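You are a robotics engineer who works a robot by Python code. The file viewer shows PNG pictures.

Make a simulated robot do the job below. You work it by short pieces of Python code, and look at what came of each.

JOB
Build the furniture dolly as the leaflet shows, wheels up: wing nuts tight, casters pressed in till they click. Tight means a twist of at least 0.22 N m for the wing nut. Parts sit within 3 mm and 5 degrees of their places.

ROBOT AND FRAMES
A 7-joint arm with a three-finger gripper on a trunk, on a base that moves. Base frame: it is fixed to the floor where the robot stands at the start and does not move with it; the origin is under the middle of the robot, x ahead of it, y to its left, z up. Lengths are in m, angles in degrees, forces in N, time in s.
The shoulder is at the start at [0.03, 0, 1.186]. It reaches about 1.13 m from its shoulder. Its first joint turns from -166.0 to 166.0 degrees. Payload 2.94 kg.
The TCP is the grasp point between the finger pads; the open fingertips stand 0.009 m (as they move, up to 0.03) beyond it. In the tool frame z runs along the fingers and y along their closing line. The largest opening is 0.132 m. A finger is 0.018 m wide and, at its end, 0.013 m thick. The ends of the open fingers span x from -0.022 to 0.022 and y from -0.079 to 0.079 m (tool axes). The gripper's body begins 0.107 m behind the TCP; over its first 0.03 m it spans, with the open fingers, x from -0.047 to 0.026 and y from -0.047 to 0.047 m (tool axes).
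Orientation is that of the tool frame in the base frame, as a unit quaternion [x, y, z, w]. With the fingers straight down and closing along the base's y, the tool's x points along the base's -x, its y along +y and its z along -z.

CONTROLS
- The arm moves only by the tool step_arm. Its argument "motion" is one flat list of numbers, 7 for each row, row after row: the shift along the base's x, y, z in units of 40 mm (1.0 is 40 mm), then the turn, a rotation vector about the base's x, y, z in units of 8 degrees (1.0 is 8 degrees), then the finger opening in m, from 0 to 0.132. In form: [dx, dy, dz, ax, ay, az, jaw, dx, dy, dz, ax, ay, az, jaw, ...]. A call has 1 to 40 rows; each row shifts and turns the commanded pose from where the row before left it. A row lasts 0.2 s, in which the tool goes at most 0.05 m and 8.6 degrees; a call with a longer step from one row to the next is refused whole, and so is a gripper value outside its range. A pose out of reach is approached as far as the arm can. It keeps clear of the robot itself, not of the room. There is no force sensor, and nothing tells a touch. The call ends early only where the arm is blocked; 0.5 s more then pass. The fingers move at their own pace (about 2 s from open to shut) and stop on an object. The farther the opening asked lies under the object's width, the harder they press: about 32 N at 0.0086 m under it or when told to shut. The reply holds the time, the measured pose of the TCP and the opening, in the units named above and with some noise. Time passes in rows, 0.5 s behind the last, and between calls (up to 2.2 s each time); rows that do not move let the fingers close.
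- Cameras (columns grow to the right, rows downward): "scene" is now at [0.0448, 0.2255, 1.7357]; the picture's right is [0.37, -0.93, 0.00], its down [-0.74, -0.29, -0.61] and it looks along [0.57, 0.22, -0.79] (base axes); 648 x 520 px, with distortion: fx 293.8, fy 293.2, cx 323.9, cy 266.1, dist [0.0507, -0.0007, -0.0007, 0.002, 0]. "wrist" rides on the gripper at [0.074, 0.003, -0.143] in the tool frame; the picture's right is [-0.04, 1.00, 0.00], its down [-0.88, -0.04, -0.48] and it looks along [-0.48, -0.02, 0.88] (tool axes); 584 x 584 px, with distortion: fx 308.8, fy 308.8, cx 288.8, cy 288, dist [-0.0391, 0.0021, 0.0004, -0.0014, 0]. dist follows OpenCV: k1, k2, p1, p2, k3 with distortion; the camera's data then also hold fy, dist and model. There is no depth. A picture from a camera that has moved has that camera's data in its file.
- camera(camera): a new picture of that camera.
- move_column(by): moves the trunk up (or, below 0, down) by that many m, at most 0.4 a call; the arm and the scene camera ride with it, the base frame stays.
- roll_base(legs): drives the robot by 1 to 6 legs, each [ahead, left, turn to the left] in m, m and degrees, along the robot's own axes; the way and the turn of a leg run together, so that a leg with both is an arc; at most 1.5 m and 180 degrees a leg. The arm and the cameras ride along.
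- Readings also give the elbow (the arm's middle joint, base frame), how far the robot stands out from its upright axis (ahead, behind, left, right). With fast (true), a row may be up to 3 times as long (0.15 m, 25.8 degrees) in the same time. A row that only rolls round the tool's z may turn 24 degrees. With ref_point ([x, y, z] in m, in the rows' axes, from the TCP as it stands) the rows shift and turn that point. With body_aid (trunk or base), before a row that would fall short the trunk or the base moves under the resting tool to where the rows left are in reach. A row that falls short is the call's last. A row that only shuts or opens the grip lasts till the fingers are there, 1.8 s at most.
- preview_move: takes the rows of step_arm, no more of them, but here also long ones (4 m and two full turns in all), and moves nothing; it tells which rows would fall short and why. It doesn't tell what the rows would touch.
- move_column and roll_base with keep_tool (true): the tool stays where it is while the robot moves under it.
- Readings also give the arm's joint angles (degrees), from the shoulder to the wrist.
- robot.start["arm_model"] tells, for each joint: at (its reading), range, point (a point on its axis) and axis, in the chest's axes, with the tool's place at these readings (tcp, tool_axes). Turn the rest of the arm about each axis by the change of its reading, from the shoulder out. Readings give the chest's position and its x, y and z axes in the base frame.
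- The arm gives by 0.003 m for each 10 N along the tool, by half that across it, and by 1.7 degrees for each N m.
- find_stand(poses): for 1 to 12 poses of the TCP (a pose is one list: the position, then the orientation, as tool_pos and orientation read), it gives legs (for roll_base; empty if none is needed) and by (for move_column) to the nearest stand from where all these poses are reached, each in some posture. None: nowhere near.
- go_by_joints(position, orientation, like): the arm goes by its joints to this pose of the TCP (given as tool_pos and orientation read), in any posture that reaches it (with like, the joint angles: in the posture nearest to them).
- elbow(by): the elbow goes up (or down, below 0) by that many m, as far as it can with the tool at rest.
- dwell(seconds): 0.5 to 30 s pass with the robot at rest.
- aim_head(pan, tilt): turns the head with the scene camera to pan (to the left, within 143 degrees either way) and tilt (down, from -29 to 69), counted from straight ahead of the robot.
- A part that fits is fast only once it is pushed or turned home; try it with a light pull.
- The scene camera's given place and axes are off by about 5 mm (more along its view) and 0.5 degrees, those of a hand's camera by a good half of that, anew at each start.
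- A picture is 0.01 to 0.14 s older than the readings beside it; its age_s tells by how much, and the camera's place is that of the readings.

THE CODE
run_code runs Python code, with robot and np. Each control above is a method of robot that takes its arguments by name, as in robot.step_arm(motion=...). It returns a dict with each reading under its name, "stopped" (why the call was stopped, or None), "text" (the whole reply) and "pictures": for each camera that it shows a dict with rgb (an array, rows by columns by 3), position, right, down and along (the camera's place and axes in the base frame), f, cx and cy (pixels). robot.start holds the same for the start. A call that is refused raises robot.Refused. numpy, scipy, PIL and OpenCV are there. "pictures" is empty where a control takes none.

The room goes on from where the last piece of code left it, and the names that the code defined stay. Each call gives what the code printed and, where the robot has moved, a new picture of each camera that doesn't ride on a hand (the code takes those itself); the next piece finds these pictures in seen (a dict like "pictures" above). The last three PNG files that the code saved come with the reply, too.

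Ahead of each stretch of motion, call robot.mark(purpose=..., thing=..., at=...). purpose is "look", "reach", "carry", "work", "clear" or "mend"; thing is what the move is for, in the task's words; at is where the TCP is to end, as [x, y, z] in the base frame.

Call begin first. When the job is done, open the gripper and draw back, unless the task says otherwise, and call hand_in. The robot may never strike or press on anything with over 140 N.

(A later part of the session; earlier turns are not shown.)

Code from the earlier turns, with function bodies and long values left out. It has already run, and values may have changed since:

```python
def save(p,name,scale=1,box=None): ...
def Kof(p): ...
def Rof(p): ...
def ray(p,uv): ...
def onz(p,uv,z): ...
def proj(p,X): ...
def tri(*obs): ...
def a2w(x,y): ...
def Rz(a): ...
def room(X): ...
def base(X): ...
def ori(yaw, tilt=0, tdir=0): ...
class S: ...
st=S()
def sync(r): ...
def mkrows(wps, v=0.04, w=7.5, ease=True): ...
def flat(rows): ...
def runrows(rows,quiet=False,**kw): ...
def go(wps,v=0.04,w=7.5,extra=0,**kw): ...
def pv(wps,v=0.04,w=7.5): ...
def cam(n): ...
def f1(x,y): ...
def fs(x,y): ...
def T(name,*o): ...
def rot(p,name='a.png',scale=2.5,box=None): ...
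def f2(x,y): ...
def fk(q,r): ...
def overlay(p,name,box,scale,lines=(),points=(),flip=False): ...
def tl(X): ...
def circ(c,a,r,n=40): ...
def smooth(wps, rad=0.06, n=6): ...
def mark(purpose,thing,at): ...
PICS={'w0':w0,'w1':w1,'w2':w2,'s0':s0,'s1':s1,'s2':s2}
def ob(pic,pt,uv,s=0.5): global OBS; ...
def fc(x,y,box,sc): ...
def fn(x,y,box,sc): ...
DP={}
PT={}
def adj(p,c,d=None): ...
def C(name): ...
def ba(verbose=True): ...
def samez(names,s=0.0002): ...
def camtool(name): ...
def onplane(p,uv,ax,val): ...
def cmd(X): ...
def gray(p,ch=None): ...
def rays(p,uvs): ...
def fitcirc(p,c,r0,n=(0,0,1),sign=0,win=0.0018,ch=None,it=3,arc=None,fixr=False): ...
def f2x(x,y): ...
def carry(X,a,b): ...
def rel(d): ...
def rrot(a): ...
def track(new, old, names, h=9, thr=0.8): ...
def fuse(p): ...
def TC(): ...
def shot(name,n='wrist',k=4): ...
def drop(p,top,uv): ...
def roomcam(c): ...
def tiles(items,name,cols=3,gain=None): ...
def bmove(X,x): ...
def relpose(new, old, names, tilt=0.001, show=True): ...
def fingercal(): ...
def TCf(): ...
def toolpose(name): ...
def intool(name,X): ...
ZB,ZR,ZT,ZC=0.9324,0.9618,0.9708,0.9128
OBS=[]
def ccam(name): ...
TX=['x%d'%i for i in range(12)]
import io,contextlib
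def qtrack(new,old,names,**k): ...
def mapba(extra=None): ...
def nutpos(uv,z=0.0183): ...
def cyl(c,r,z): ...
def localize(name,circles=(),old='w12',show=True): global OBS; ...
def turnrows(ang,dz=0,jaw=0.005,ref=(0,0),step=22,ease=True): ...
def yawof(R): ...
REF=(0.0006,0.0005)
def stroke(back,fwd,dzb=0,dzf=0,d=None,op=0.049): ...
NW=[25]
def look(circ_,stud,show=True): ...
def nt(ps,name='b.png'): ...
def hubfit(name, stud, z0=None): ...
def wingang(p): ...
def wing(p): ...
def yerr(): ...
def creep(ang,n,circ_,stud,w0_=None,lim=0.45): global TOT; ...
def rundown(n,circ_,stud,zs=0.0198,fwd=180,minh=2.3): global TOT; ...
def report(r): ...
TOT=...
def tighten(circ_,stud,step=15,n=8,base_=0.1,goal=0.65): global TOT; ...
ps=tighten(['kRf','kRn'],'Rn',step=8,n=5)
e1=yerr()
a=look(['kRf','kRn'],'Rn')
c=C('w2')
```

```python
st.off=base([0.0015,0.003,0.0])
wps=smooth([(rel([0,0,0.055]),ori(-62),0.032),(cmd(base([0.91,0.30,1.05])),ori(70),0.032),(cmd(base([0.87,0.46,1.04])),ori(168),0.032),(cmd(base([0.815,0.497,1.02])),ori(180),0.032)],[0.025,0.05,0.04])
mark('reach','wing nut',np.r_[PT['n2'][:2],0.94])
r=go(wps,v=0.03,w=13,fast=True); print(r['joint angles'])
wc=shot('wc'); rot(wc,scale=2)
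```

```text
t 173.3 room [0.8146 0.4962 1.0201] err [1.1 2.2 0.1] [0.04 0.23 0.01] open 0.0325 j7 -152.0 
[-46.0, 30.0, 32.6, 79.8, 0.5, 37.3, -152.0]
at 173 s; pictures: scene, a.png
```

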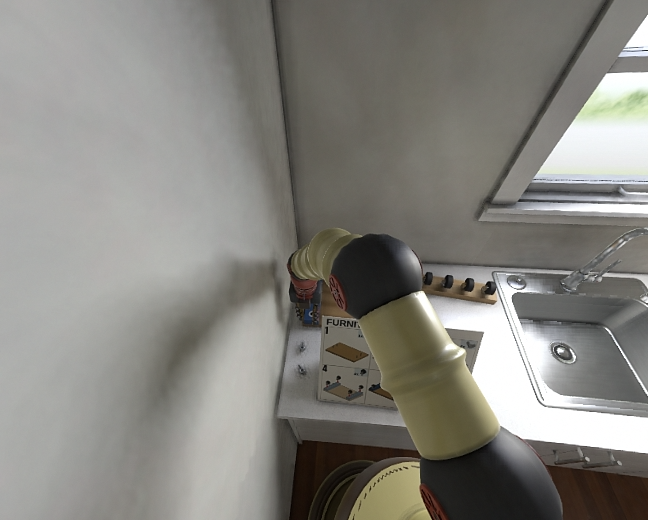

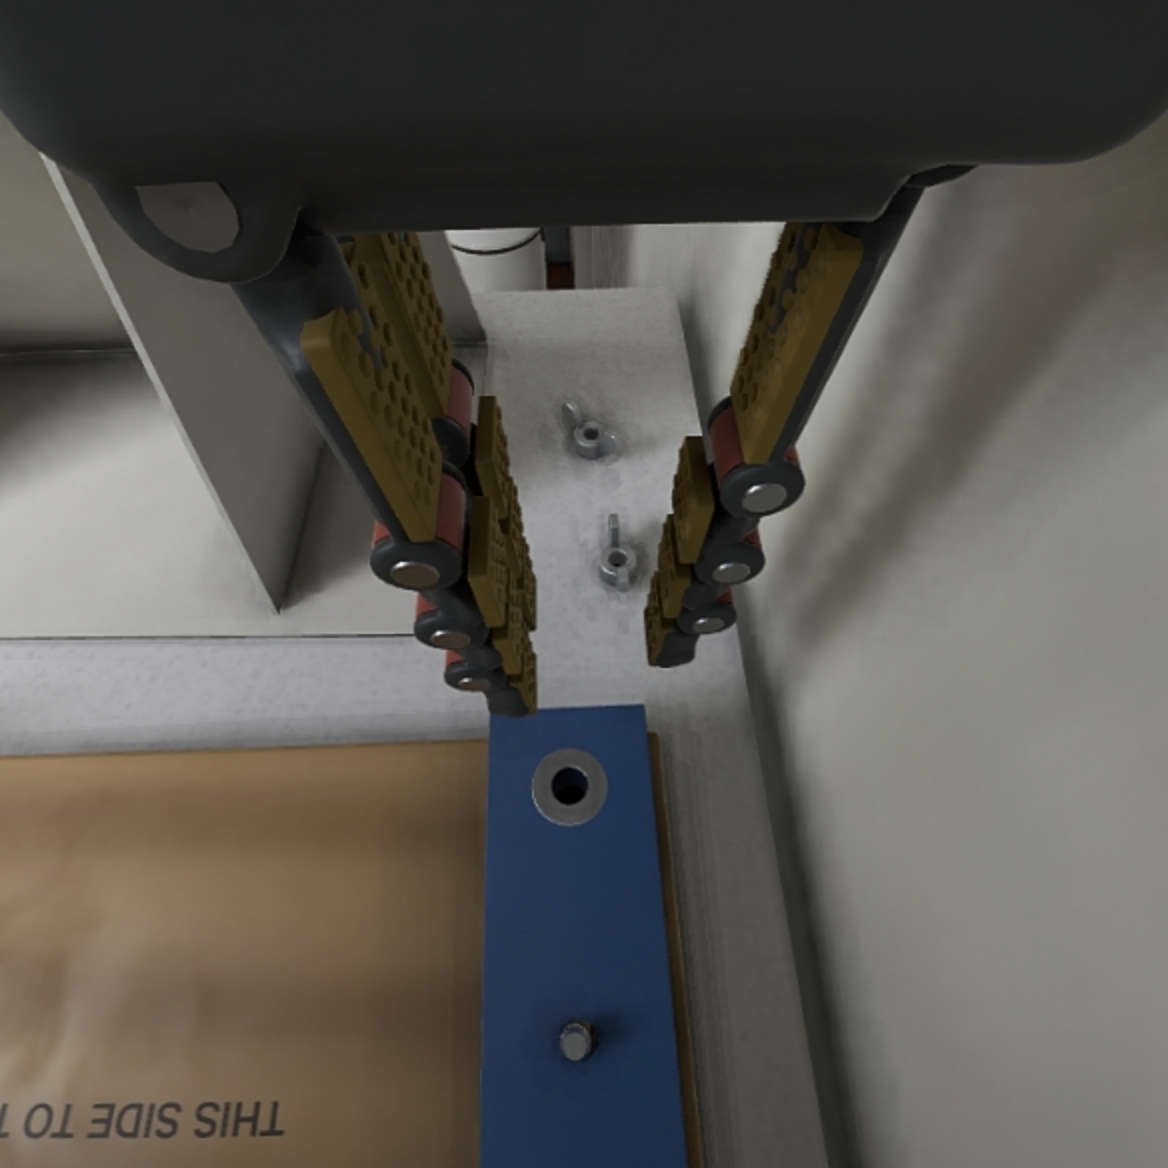

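```python
DP.pop('wc',None); print(qtrack('wc','w12',TX,thr=0.9))
c=C('wc')
X,rr,e=fitcirc(c,PT['kLn'],.012,ch=[.5,.5,0],win=0.003,it=4); print('kLn',room(X),room(PT['kLn']),rr,e); ob('wc','kLn',proj(c,X)[0],0.25)
X,rr,e=fitcirc(c,onz(c,f2x(576,1043),ZT),.0031,win=0.0007,it=2); print('Ln',room(X),room(PT['Ln']),rr,e); ob('wc','Ln',proj(c,X)[0],0.3)
for n,uv in [('n2',(618,558)),('n1',(592,433))]:
    X,rr,e=fitcirc(c,onz(c,f2x(*uv),0.9225),0.0042,sign=1,win=0.001); print(n,room(X),rr,e); PT[n+'c']=X
for uv in [(672,289),(700,420),(748,700),(829,1160)]: print('counter edge',room(onz(c,f2x(*uv),ZC)))
print('plate',room(onz(c,f2x(489,345),0.916)))
for A,B,n in [((613,516),(625,589),'n2'),((565,405),(618,448),'n1')]:
    A,B=[room(onz(c,f2x(*x),0.931)) for x in (A,B)]; print(n,(A+B)/2,np.linalg.norm(A-B),np.degrees(np.arctan2(*(B-A)[1::-1])))
print(room(toolpose('wc')[0]))
overlay(c,'a.png',(230,250,390,480),4,[([PT['lBL']+(PT['lTL']-PT['lBL'])*t for t in np.linspace(0,.5,10)],'red')],flip=True)
```

```text
3
kLn [0.8503 0.4884 0.9618] [0.8493 0.487  0.9618] 0.012084912958733813 0.08263751981455923
Ln [0.9165 0.4882 0.9708] [0.9164 0.4868 0.9708] 0.0038744037516522923 0.2176445059660129
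n2 [0.7424 0.5123 0.9225] 0.004144237584750618 0.09090836619155174
n1 [0.6658 0.5038 0.9225] 0.003938489610087067 0.21052632906190832
counter edge [0.5347 0.5615 0.9128]
counter edge [0.6489 0.5641 0.9128]
counter edge [0.8083 0.5635 0.9128]
counter edge [0.9599 0.5649 0.9128]
plate [0.5868 0.4471 0.916 ]
n2 [0.7435 0.5126 0.931 ] 0.038533734713475445 4.088264389974278
n1 [0.6684 0.5035 0.931 ] 0.039462456048341796 39.896214465625334
[0.8153 0.4968 1.0204]
at 173 s; pictures: a.png
```

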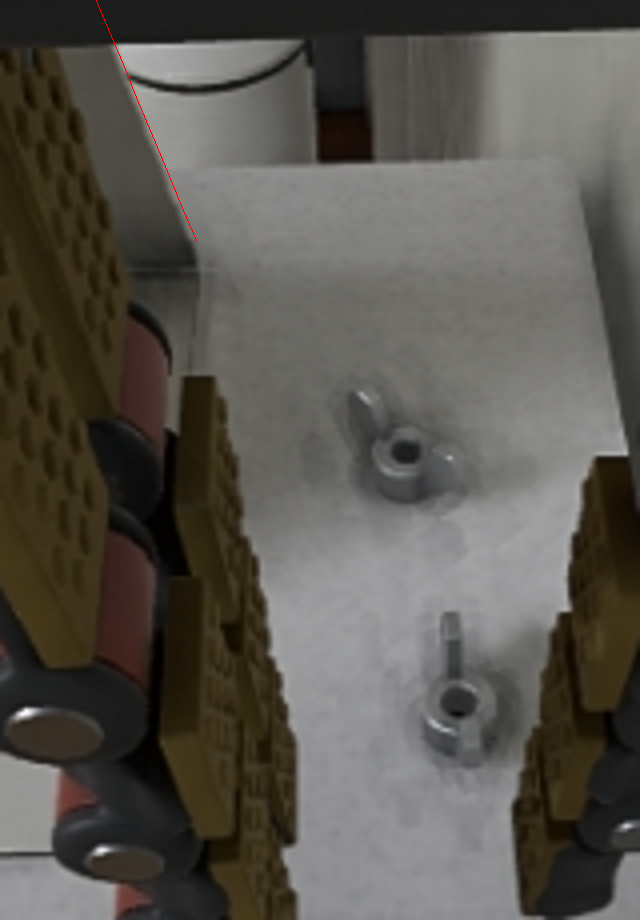

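```python
P,R=toolpose('wc'); st.off=P-st.p; print(room(st.off))
Rg=ori(181,3,90)
g=PT['n2c']-Rg.apply([0.0005,0.0005,0.018]); g=cmd(g); g[2]=0.9395
zt=-Rg.apply([0,0,1])
wps=smooth([(g+zt*0.045,Rg,0.032),(g,Rg,0.032,0.012)],0.03)
r=go(wps,v=0.02); print(r['joint angles'])
wa=shot('wa'); DP.pop('wa',None); c=C('wa')
X,rr,e=fitcirc(c,PT['n2c'],0.0042,sign=1,win=0.0025,it=4); print(room(X),rr,e,intool('wa',X))
rot(wa,scale=1.2)
```

```text
[0.0018 0.0028 0.0004]
t 175.3 room [0.7402 0.5119 0.9409] err [0.2 2.8 1.4] [-0.08  0.16 -0.07] open 0.0322 j7 -154.5 
[-49.8, 30.2, 39.5, 84.8, 6.3, 23.9, -154.5]
[0.7413 0.5129 0.9225] 0.004299727276210607 0.05999733856329207 [0.0004 0.0001 0.0185]
at 175 s; pictures: scene, a.png
```

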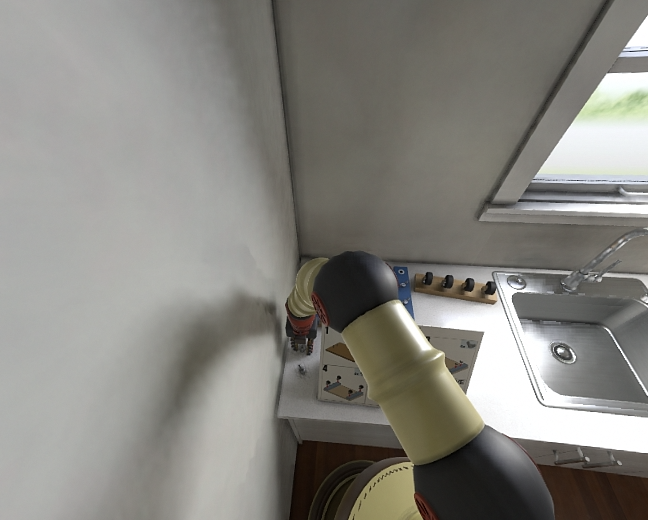

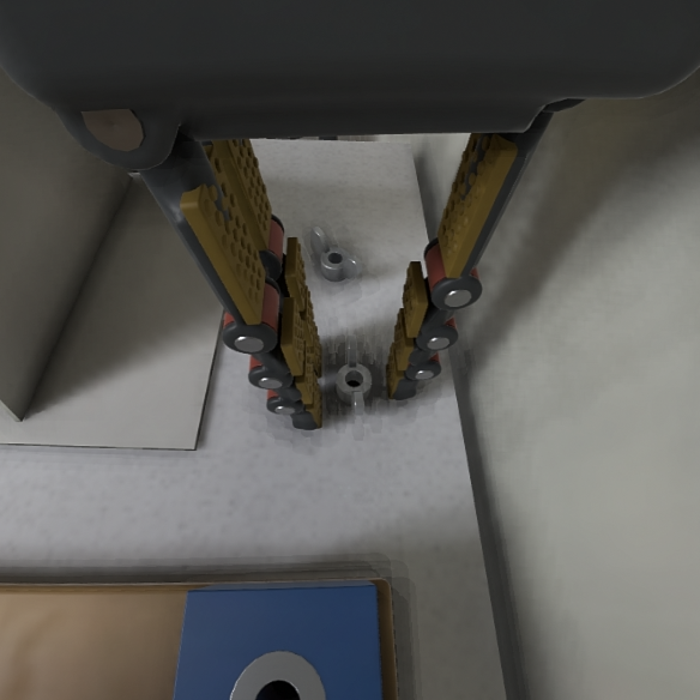

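```python
r=runrows([[0]*6+[0.005]])
wb=shot('wb')
Rs=ori(172)
tg=PT['Lf']+base([0.0005,0.001,0.0325])-Rs.apply([0.0008,0.0005,0])-st.off*[1,1,0]
wps=smooth([(cmd(base([0.748,0.5095,1.01])),Rg,0.005),(cmd(base([0.82,0.506,1.028])),ori(180,2.5,90),0.005),(tg+[0,0,0.024],Rs,0.005),(tg,Rs,0.005,0.012)],[0.04,0.03,0.02])
mark('carry','wing nut',PT['Lf']+[0,0,0.025])
r=go(wps,v=0.028); print(r['joint angles'])
a=look(['kLf','kLn'],'Lf'); nm='w%d'%(NW[0]-1); print([o[1] for o in OBS if o[0]==nm])
overlay(C(nm),'a.png',(265,230,315,295),10,[(cyl(PT['Lf'],.0031,ZT),'yellow'),(cyl(PT['Lf'],.004,ZR),'red')],flip=True)
overlay(C(nm),'b.png',(0,0,584,460),2,[(cyl(PT['Ln'],.0031,ZT),'yellow'),(cyl(PT['Ln'],.004,ZR),'red'),(cyl(PT['kLf'],.012,ZR),'red')],flip=True)
```

```text
t 176.5 room [0.7412 0.5096 0.9398] err [1.1 0.6 0.3] [ 0.39  0.2  -0.07] open 0.0152 j7 -155.8 
t 180.5 room [0.9881 0.4867 1.0048] err [-0.   0.8  1.5] [ 0.2  -0.16  0.04] open 0.0152 j7 -150.6 
[-39.3, 54.0, 20.0, 52.0, 0.4, 53.3, -150.6]
w50 stud in tool [0.0019 0.0004 0.032 ] yaw pic 172.16 cmd 172.00 read err 0.04 dp [-0.5  0.3 -1.8] 0.11
['x0', 'x1', 'x2', 'x3', 'x4', 'x5', 'x6', 'x7', 'kLf', 'kLn']
at 181 s; pictures: scene, a.png, b.png
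```

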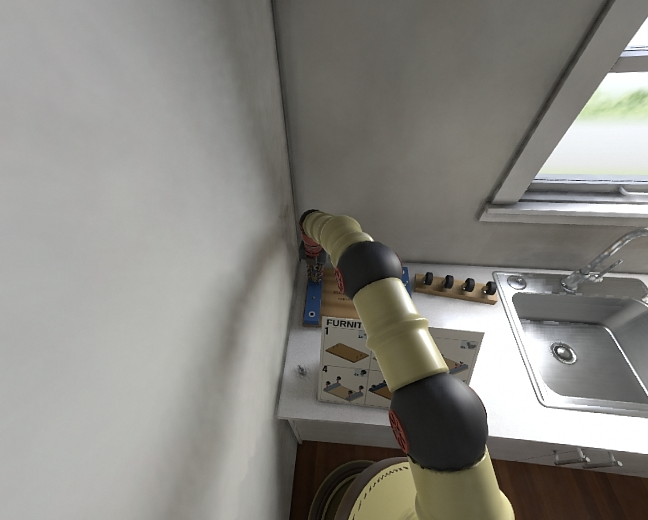

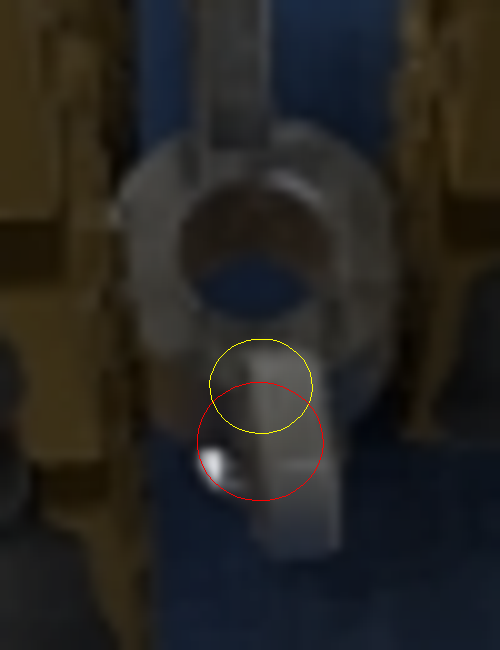

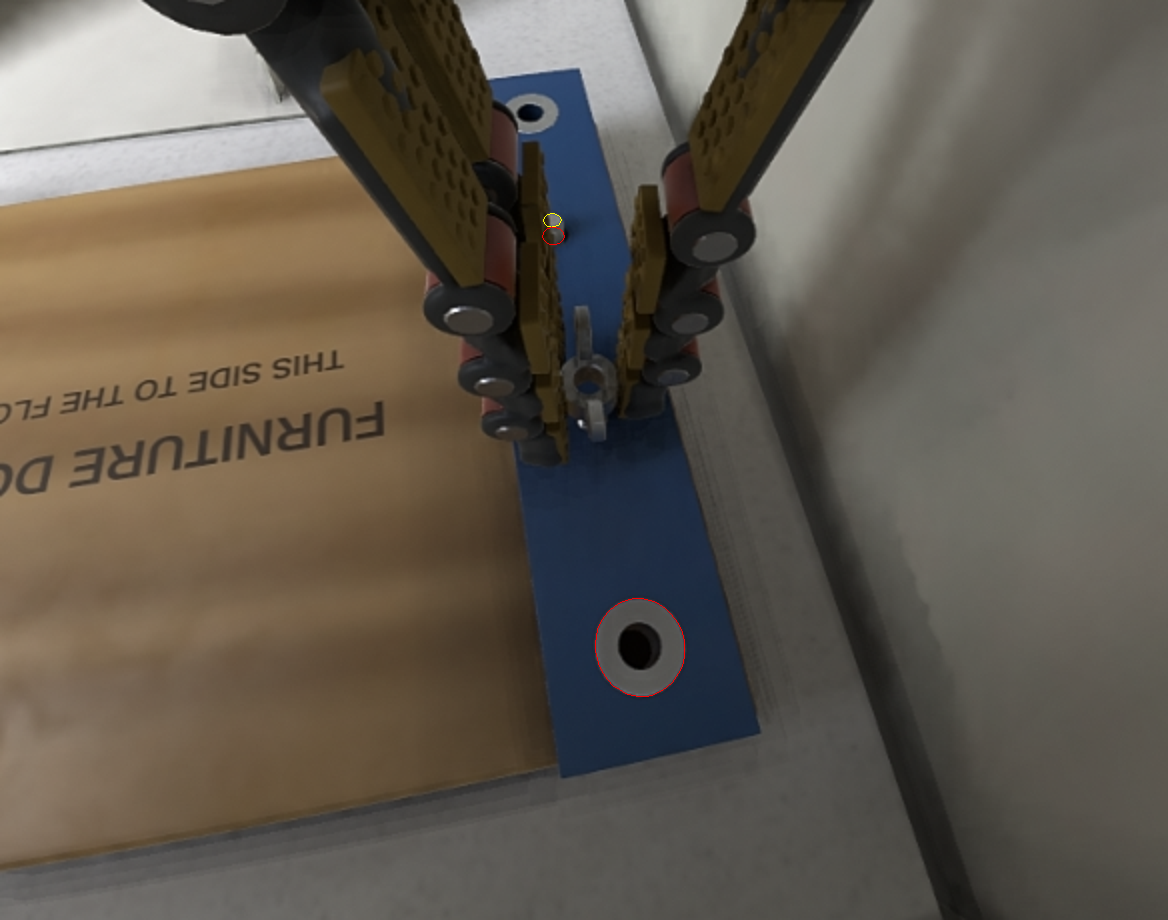

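```python
P,R=toolpose(nm); d=R.apply([0.0013,-0.0002,0])
r=go([(st.p+d+[0,0,-0.0015],st.R,0.005),(st.p+d+[0,0,-0.0095],st.R,0.005)],v=0.002)
a=look(['kLf','kLn'],'Lf'); nm='w%d'%(NW[0]-1); print(hubfit(nm,'Lf',0.007)[0],wing(a)); nt([a])
```

```text
t 182.0 room [0.9894 0.4885 0.9947] err [-0.1  2.6  0.9] [ 0.34 -0.08  0.04] open 0.0152 j7 -150.6 
w51 stud in tool [0.0001 0.0008 0.0233] yaw pic 172.13 cmd 172.00 read err 0.04 dp [-0.2 -0.9 -0.6] 0.02
[(np.float64(8.11), np.float64(0.0)), (np.float64(6.92), np.float64(0.02))] 5.3
at 182 s; pictures: scene, b.png
```

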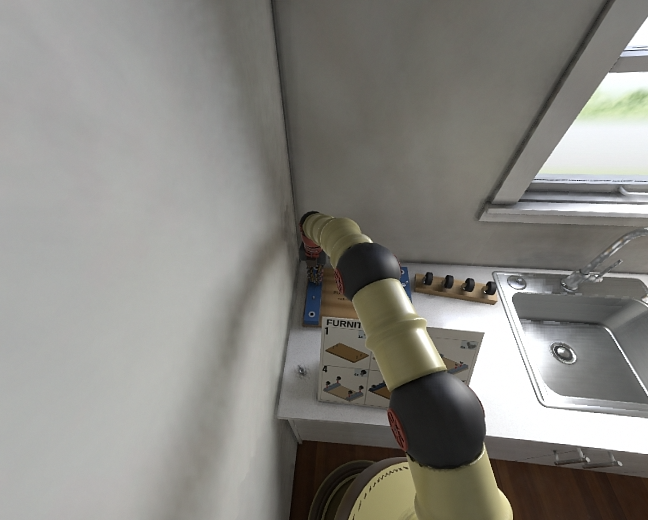

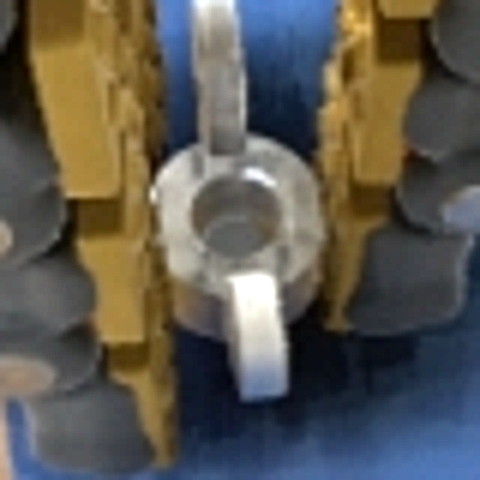

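```python
mark('work','wing nut',PT['Lf']+[0,0,0.02])
r=runrows(turnrows(-185,-0.0006,ref=(0.0005,0.0005)),fast=True); TOT=183
b=look(['kLf','kLn'],'Lf'); print(hubfit('w%d'%(NW[0]-1),'Lf',0.006)[0],wing(b)); ps=[b]
def rundown(n,circ_,stud,zs=0.0202,wmax=20):
    global TOT
    ps=[]
    for i in range(n):
        nm='w%d'%(NW[0]-1); w=wing(PICS[nm]); z=intool(nm,PT[stud])[2]
        w=float(np.clip(w,-4,wmax if i==0 else 4)) if abs(w)>1.5 else 0
        dz=-(z-zs) if (i==0 and z-zs>0.0006) else 0
        stroke(180+w,180,dzb=dz*0.8); TOT+=180
        p=look(circ_,stud); ps.append(p); nm='w%d'%(NW[0]-1)
        h=hubfit(nm,stud,0.0018+max(0,1440-TOT)/360*0.00125)[0]; print('   total',TOT,'height',float(h[0][0]),float(h[1][0]),'wing',wing(p))
        if st.r['stopped'] or yerr()>0.6 or abs(wing(p))>8 or abs(st.r['opening']-0.0152)>0.001 or yawof(st.R)>8: print('stop'); break
    return ps
if not r['stopped'] and yerr()<0.6: ps+=rundown(2,['kLf','kLn'],'Lf',wmax=9)
nt(ps)
```

```text
t 184.4 room [0.9905 0.4869 0.9941] err [0.2 2.2 0.9] [-0.52  0.26  0.1 ] open 0.0152 j7 35.0 
w52 stud in tool [-0.0002  0.0005  0.0228] yaw pic -12.62 cmd -13.00 read err 0.10 dp [ 0.3 -0.4 -0.7] 0.25
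[(np.float64(7.01), np.float64(0.25)), (np.float64(6.21), np.float64(0.19))] 5.1
t 190.8 room [0.9909 0.4868 0.992 ] err [0.5 2.  0.9] [-0.09  0.14 -0.3 ] open 0.0155 j7 29.9 
w53 stud in tool [0.0007 0.0007 0.0197] yaw pic -8.03 cmd -7.90 read err -0.30 dp [ 0.8 -0.3 -1.5] 0.15
   total 363 height 7.09 5.7 wing 6.1
t 197.4 room [0.9911 0.4865 0.9912] err [0.7 1.7 0.1] [-0.3   0.29 -0.26] open 0.0152 j7 26.0 
w54 stud in tool [-0.      0.0007  0.0188] yaw pic -3.75 cmd -3.90 read err -0.26 dp [ 0.  -0.4 -1.5] 0.35
   total 543 height 5.69 4.77 wing 1.7
at 197 s; pictures: scene, b.png
```

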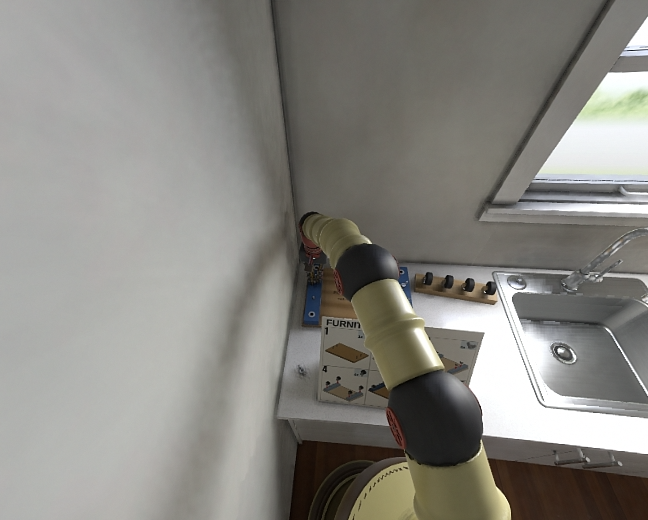

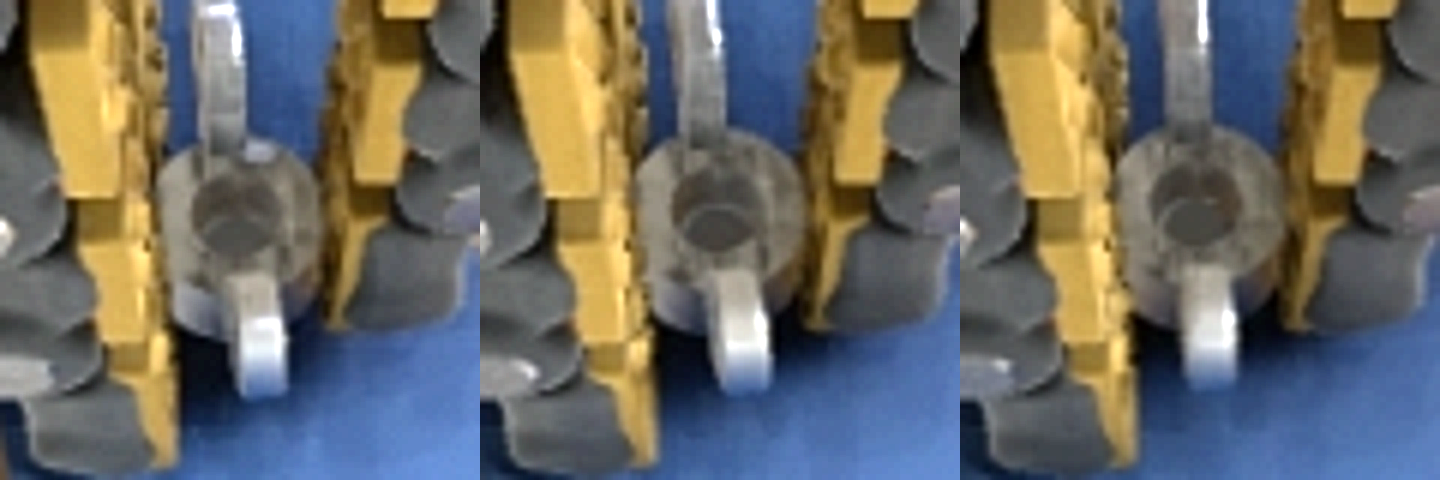

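```python
ps=rundown(4,['kLf','kLn'],'Lf',wmax=4)
print('wing heading',yawof(st.R)+wing(ps[-1]))
with contextlib.redirect_stdout(io.StringIO()): tiles([(p,(295,314),24,6) for p in ps],'b.png',cols=5)
```

```text
t 204.0 room [0.9917 0.4868 0.9926] err [1.3 2.  1.5] [-0.21  0.15  0.  ] open 0.0155 j7 24.0 
w55 stud in tool [0.0001 0.0008 0.0198] yaw pic -1.94 cmd -2.20 read err 0.00 dp [-0.5 -0.5 -2.1] 0.19
   total 723 height 4.97 4.05 wing 2.9
t 210.7 room [0.9901 0.4864 0.9911] err [-0.3  1.5 -0. ] [-0.34  0.05 -0.35] open 0.0155 j7 21.6 
w56 stud in tool [0.0002 0.0006 0.019 ] yaw pic 0.66 cmd 0.70 read err -0.35 dp [ 1.  -0.1 -1.3] 0.25
   total 903 height 4.44 3.47 wing 4.9
t 216.9 room [0.9902 0.4865 0.991 ] err [-0.2  1.5 -0.1] [-0.35 -0.08 -0.15] open 0.0155 j7 17.7 
w57 stud in tool [0.0003 0.0006 0.0187] yaw pic 4.66 cmd 4.70 read err -0.15 dp [ 0.9  0.3 -1.8] 0.16
   total 1083 height 3.91 2.97 wing 8.9
stop
wing heading 13.600000000000017
at 217 s; pictures: scene, b.png
```

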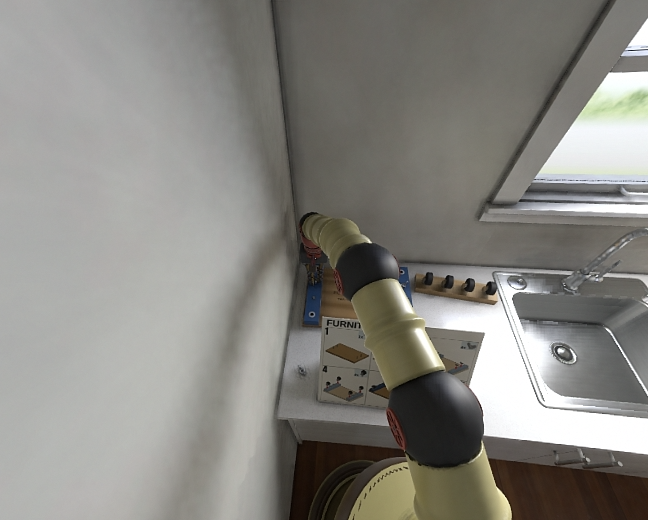

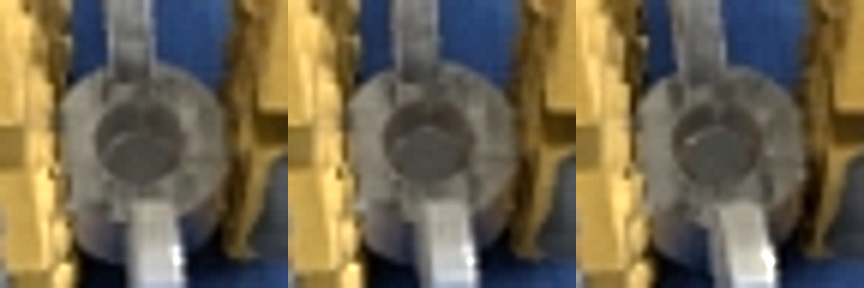

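```python
CL=['kLf','kLn']; ps=[]
stroke(184,195); a=look(CL,'Lf'); w=wing(a); ps.append(a); TOT=177.3-(yawof(st.R)+w)+1080; print('nut total',TOT,'wing',w,hubfit('w%d'%(NW[0]-1),'Lf',0.0025)[0])
if yerr()<0.6 and w<12:
    y=yawof(st.R); bk=180+w; stroke(bk,y+bk-14); a=look(CL,'Lf'); w=wing(a); ps.append(a); TOT=177.3-(yawof(st.R)+w)+1260; print('nut total',TOT,'wing',w,hubfit('w%d'%(NW[0]-1),'Lf',0.002)[0])
nt(ps)
```

```text
t 223.7 room [0.9906 0.4868 0.9927] err [0.2 2.  1.6] [-0.4   0.32 -0.05] open 0.0155 j7 28.3 
w58 stud in tool [0.0004 0.0007 0.0202] yaw pic -6.13 cmd -6.30 read err -0.05 dp [ 0.8 -0.4 -2. ] 0.21
nut total 1254.7 wing 8.9 [(np.float64(3.25), np.float64(0.02)), (np.float64(2.54), np.float64(0.03))]
t 230.1 room [0.9912 0.4884 0.9916] err [0.7 3.3 0.5] [-0.11  0.12  0.09] open 0.0155 j7 7.7 
w59 stud in tool [0.0003 0.0004 0.0193] yaw pic 14.47 cmd 14.00 read err 0.09 dp [-0.2 -1.3 -1.6] 0.41
nut total 1416.3000000000002 wing 7.0 [(np.float64(2.69), np.float64(0.37)), (np.float64(1.66), np.float64(0.31))]
at 230 s; pictures: scene, b.png
```

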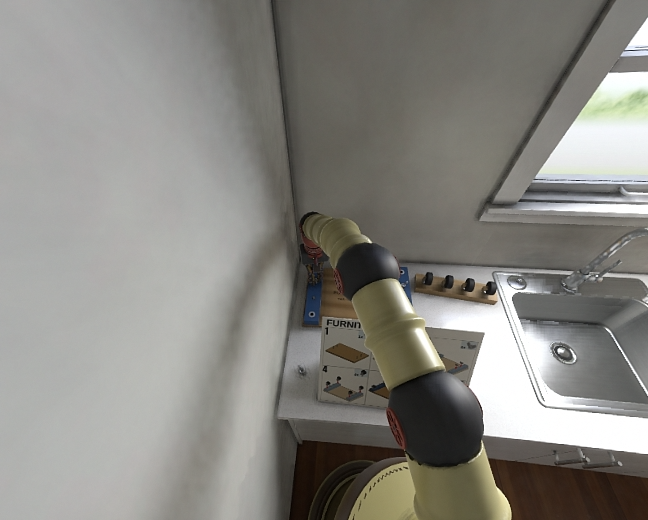

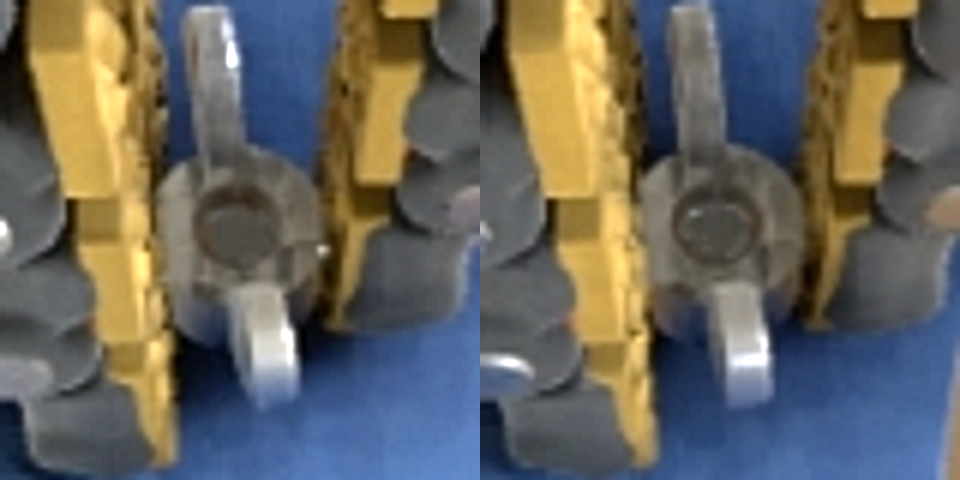

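```python
stroke(176,26); a=look(CL,'Lf'); TOT=1416+26; print(wing(a)); ps=[a]
if yerr()<0.6: ps+=tighten(CL,'Lf',step=9,n=8,base_=0.0,goal=0.75)
nt(ps[-4:])
```

```text
t 234.7 room [0.9901 0.4883 0.9933] err [0.7 2.3 2.2] [-0.07 -0.22  0.23] open 0.015 j7 -142.2 
w60 stud in tool [-0.      0.0007  0.0202] yaw pic 164.23 cmd 164.00 read err 0.23 dp [-0.9 -1.  -2. ] 0.01
10.8
w61 stud in tool [-0.      0.0006  0.02  ] yaw pic 155.25 cmd 155.00 read err 0.06 dp [-0.6 -1.  -2.3] 0.19
   total 1451 wing 14.4 open 0.015
w62 stud in tool [-0.0001  0.0005  0.02  ] yaw pic 146.61 cmd 146.00 read err 0.42 dp [-0.6 -0.8 -2.3] 0.13
   total 1460 wing 17.5 open 0.015
w63 stud in tool [-0.0003  0.0005  0.0201] yaw pic 137.78 cmd 137.00 read err 0.80 dp [-0.8 -0.8 -2.2] 0.02
   total 1469 wing 20.5 open 0.015
at 237 s; pictures: scene, b.png
```

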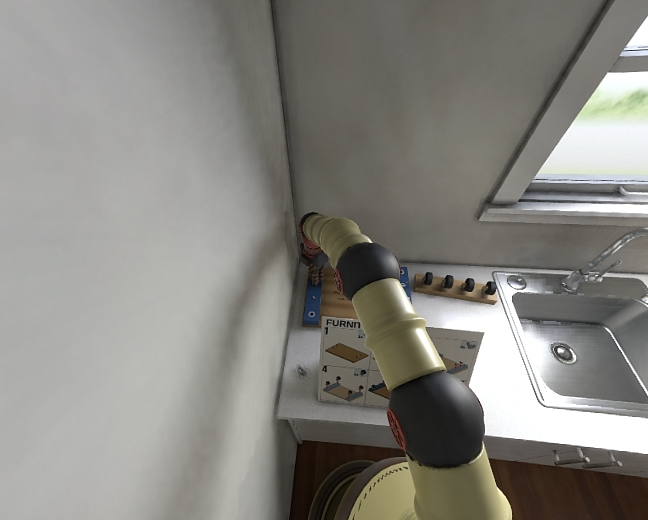

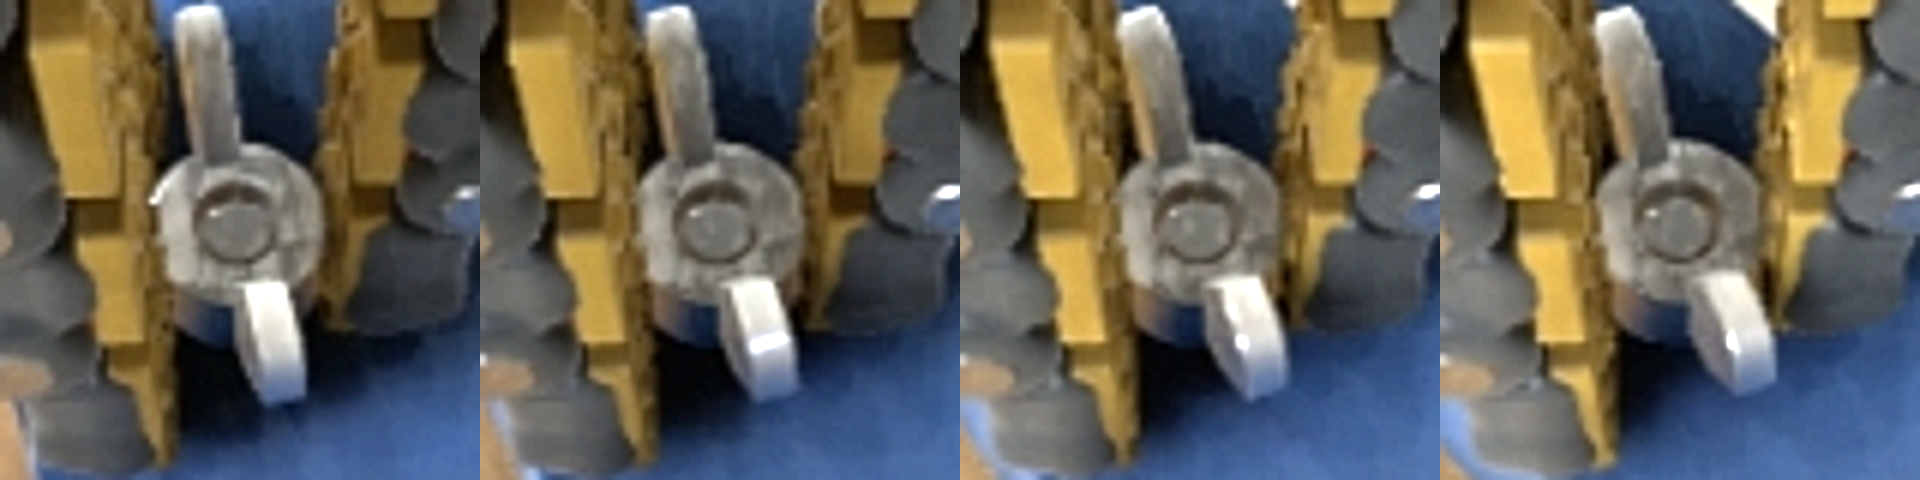

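```python
tighten(CL,'Lf',step=5,n=1); e1=yerr()
mark('clear','wing nut',st.p+[0,0,0.04])
r=runrows([[0]*6+[0.036]]); a=look(CL,'Lf'); print('twist',(e1-yerr())/1.7,hubfit('w%d'%(NW[0]-1),'Lf',0.002)[0])
st.off=base([0.0012,0.0025,0.0])
Rg=ori(191)
g=cmd(PT['n1c']-Rg.apply([-0.0005,0.0005,0.018])); g[2]=0.9395; print(room(g))
wps=smooth([(rel([0,0,0.045]),ori(140),0.036),(cmd(base([0.88,0.495,1.035])),ori(178),0.036),(cmd(base([0.80,0.504,1.02])),ori(180),0.036),(g+[0,0,0.045]+base([0.004,0,0]),ori(182),0.036,0.022),(g+[0,0,0.018],Rg,0.036,0.012),(g,Rg,0.036,0.01)],[0.02,0.03,0.03,0.02,0])
mark('reach','wing nut',np.r_[PT['n1c'][:2],0.94])
r=go(wps,v=0.028); print(r['joint angles'])
wa=shot('wa'); DP.pop('wa',None); c=C('wa')
X,rr,e=fitcirc(c,PT['n1c'],0.0042,sign=1,win=0.0025,it=4); print(room(X),rr,e,intool('wa',X))
rot(wa,scale=1.5)
```

```text
w64 stud in tool [-0.0003  0.0003  0.0201] yaw pic 132.87 cmd 132.00 read err 0.85 dp [-0.4 -0.7 -1.9] 0.09
   total 1474 wing 21.9 open 0.0156
t 238.6 room [0.9899 0.4887 0.9921] err [0.1 2.5 1. ] [ 0.1  -0.06  0.13] open 0.0361 j7 -110.4 
w65 stud in tool [0.0013 0.0001 0.0193] yaw pic 132.22 cmd 132.00 read err 0.13 dp [-0.9 -0.2 -2.1] 0.06
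twist 0.4255806316388403 [(np.float64(2.89), np.float64(0.13)), (np.float64(1.63), np.float64(0.11))]
[0.665  0.5019 0.9395]
t 243.8 room [0.6657 0.5039 0.9398] err [0.7 2.  0.3] [ 0.11 -0.01  0.  ] open 0.0361 j7 -153.8 
[-55.0, 24.6, 42.7, 93.0, 0.2, 19.3, -153.8]
[0.665  0.5038 0.9225] 0.004268331134280557 0.06267031751252823 [-0.0013  0.0005  0.0175]
at 244 s; pictures: scene, a.png
```

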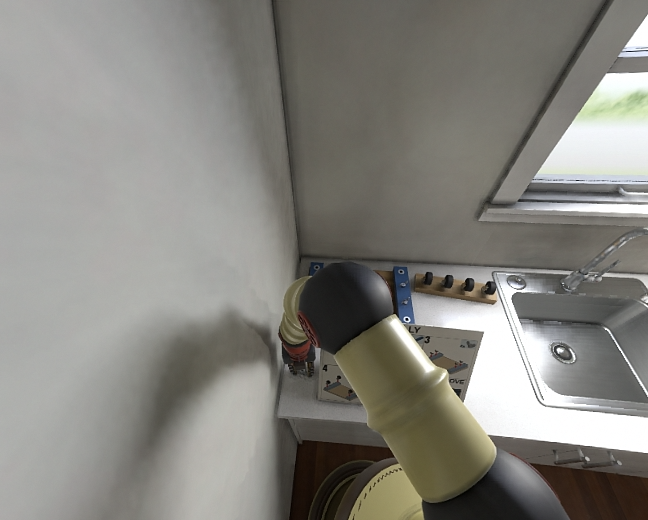

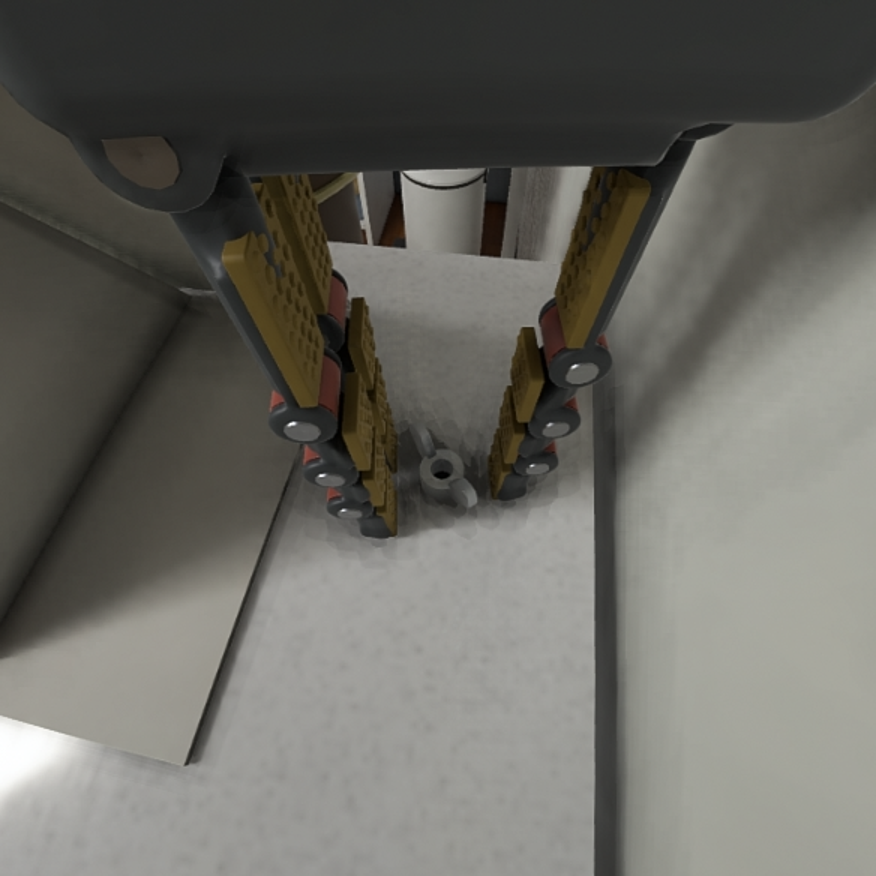

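```python
r=runrows([[0]*6+[0.019],[0]*6+[0.005]])
wb=shot('wb'); DP.pop('wb',None)
X2,rr,e=fitcirc(C('wb'),X,0.0042,sign=1,win=0.0025,it=4); print(rr,e,intool('wb',X2),wing(wb))
nt([wa,wb,PICS['w33'],PICS['w50']])
```

```text
t 245.8 room [0.6665 0.5043 0.941 ] err [1.4 2.4 1.5] [0.01 0.23 0.  ] open 0.0154 j7 -153.9 
0.00451042286374655 0.45311772049346133 [-0.0021  0.0013  0.0184] 21.5
at 246 s; pictures: scene, b.png
```

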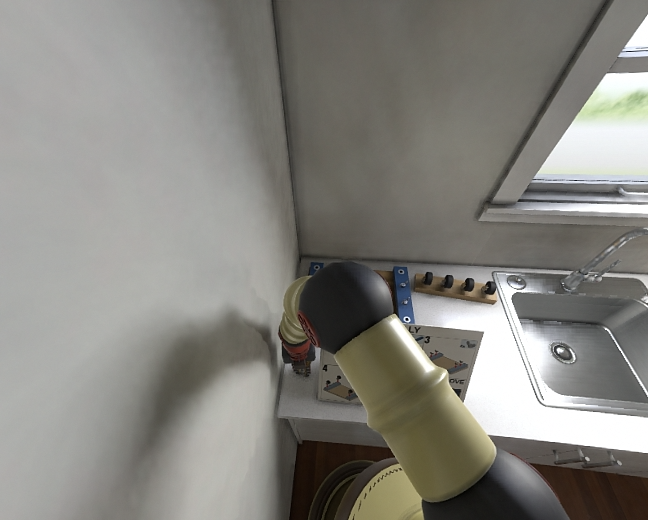

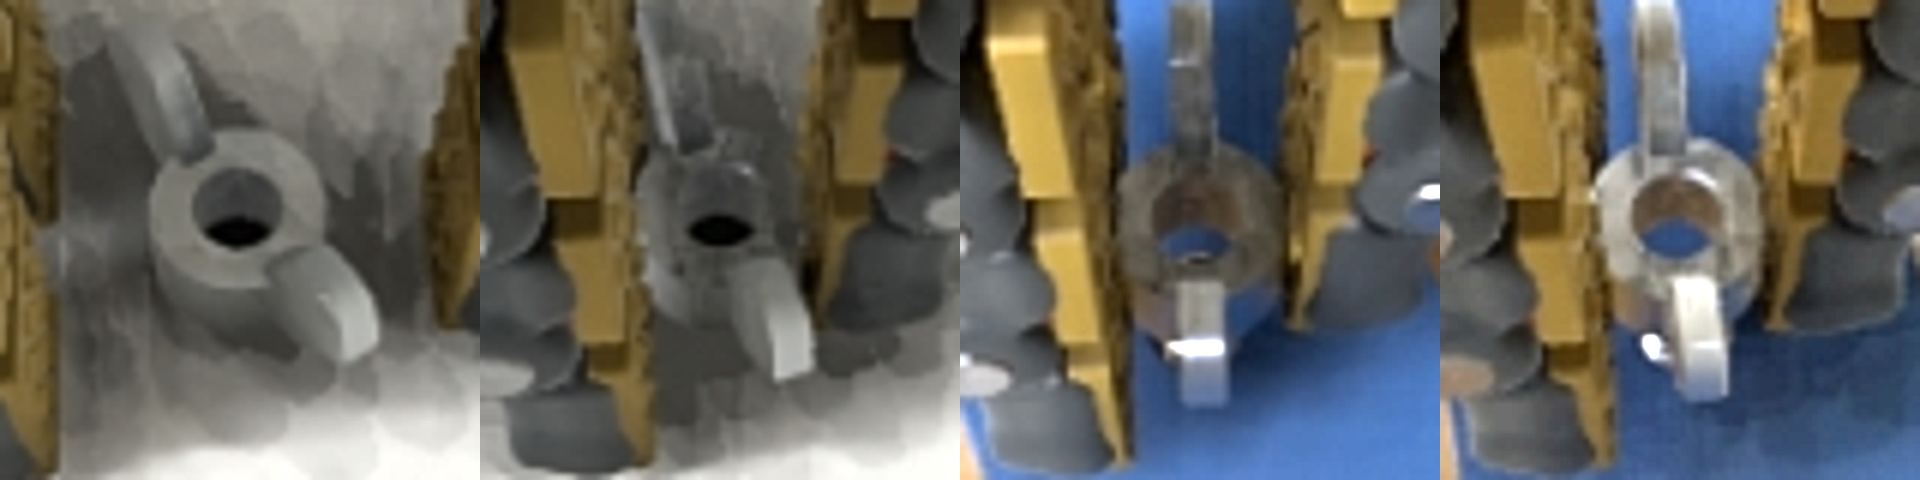

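```python
Rs=ori(186)
tg=PT['Ln']+base([0.0007,0.0005,0.0325])-Rs.apply([-0.0008,0.0005,0])-base([0.0005,0.002,0])
wps=smooth([(rel([0.002,0,0.02]),ori(190),0.005,0.015),(rel([0.008,0,0.05]),ori(182),0.005,0.02),(cmd(base([0.80,0.503,1.025])),ori(181),0.005),(tg+[0,0,0.022],Rs,0.005),(tg,Rs,0.005,0.012)],[0,0.02,0.03,0.02])
mark('carry','wing nut',PT['Ln']+[0,0,0.025])
r=go(wps,v=0.028); print(r['joint angles'])
a=look(CL,'Ln'); nm='w%d'%(NW[0]-1); print([o[1] for o in OBS if o[0]==nm])
P,R=toolpose(nm); nb=[P+R.apply([-0.0008,0.0005,z]) for z in (0.018,0.0277)]
overlay(C(nm),'a.png',(265,230,315,295),10,[(cyl(PT['Ln'],.0031,ZT),'yellow'),(cyl(PT['Ln'],.004,ZR),'red'),(cyl(nb[0],.00425,nb[0][2]),'lime'),(cyl(nb[1],.00425,nb[1][2]),'cyan')],flip=True)
```

```text
t 249.1 room [0.9185 0.4892 1.0042] err [1.2 3.3 0.9] [ 0.22 -0.14 -0.06] open 0.0154 j7 -162.1 
[-41.5, 43.3, 26.2, 64.9, 0.2, 45.0, -162.1]
w66 stud in tool [-0.0019  0.0012  0.0324] yaw pic -174.06 cmd -174.00 read err -0.06 dp [-0.8 -1.7 -1.2] -0.02
['x0', 'x1', 'x2', 'x3', 'x4', 'x5', 'x6', 'x7', 'kLn']
at 249 s; pictures: scene, a.png
```

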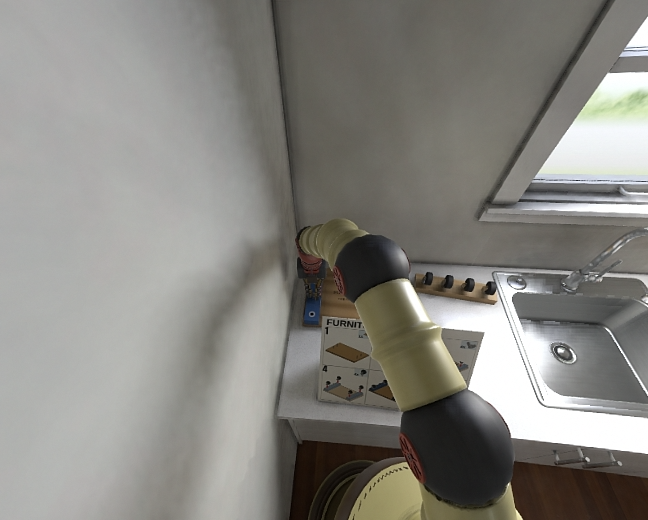

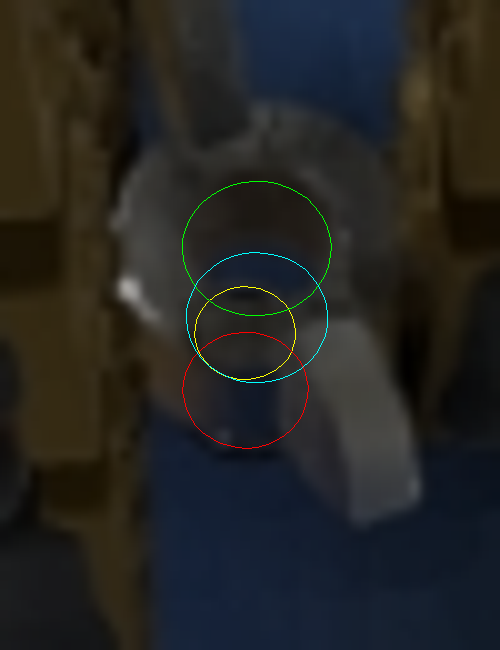

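```python
d=R.apply([-0.0005,0.0008,0])
r=go([(st.p+d+[0,0,-0.0015],st.R,0.005),(st.p+d+[0,0,-0.0098],st.R,0.005)],v=0.002)
a=look(CL,'Ln'); nm='w%d'%(NW[0]-1); h=hubfit(nm,'Ln',0.007)[0]; print(h,wing(a)); ps=[a]
if intool(nm,PT['Ln'])[2]<0.0255 and h[1][0]<7.9:
    mark('work','wing nut',PT['Ln']+[0,0,0.02])
    r=runrows(turnrows(-204,-0.0007,ref=(-0.001,0.0005)),fast=True); TOT=204
    b=look(CL,'Ln'); print(hubfit('w%d'%(NW[0]-1),'Ln',0.006)[0],wing(b)); ps.append(b)
nt(ps)
```

```text
t 250.6 room [0.9172 0.4874 0.9957] err [0.3 2.4 2.2] [ 0.1  -0.13 -0.06] open 0.0154 j7 -162.1 
w67 stud in tool [-0.0014  0.0001  0.0245] yaw pic -174.07 cmd -174.00 read err -0.06 dp [-0.  -0.8 -0.7] -0.03
[(np.float64(8.13), np.float64(0.16)), (np.float64(6.43), np.float64(0.21))] 20.9
t 253.2 room [0.9158 0.4871 0.9954] err [0.9 2.9 2.6] [-0.04  0.25  0.29] open 0.0154 j7 41.6 
w68 stud in tool [-0.0017  0.0002  0.0245] yaw pic -17.60 cmd -18.00 read err 0.29 dp [ 0.2 -0.  -0.2] 0.15
[(np.float64(6.31), np.float64(0.03)), (np.float64(6.03), np.float64(0.16))] 20.3
at 253 s; pictures: scene, b.png
```

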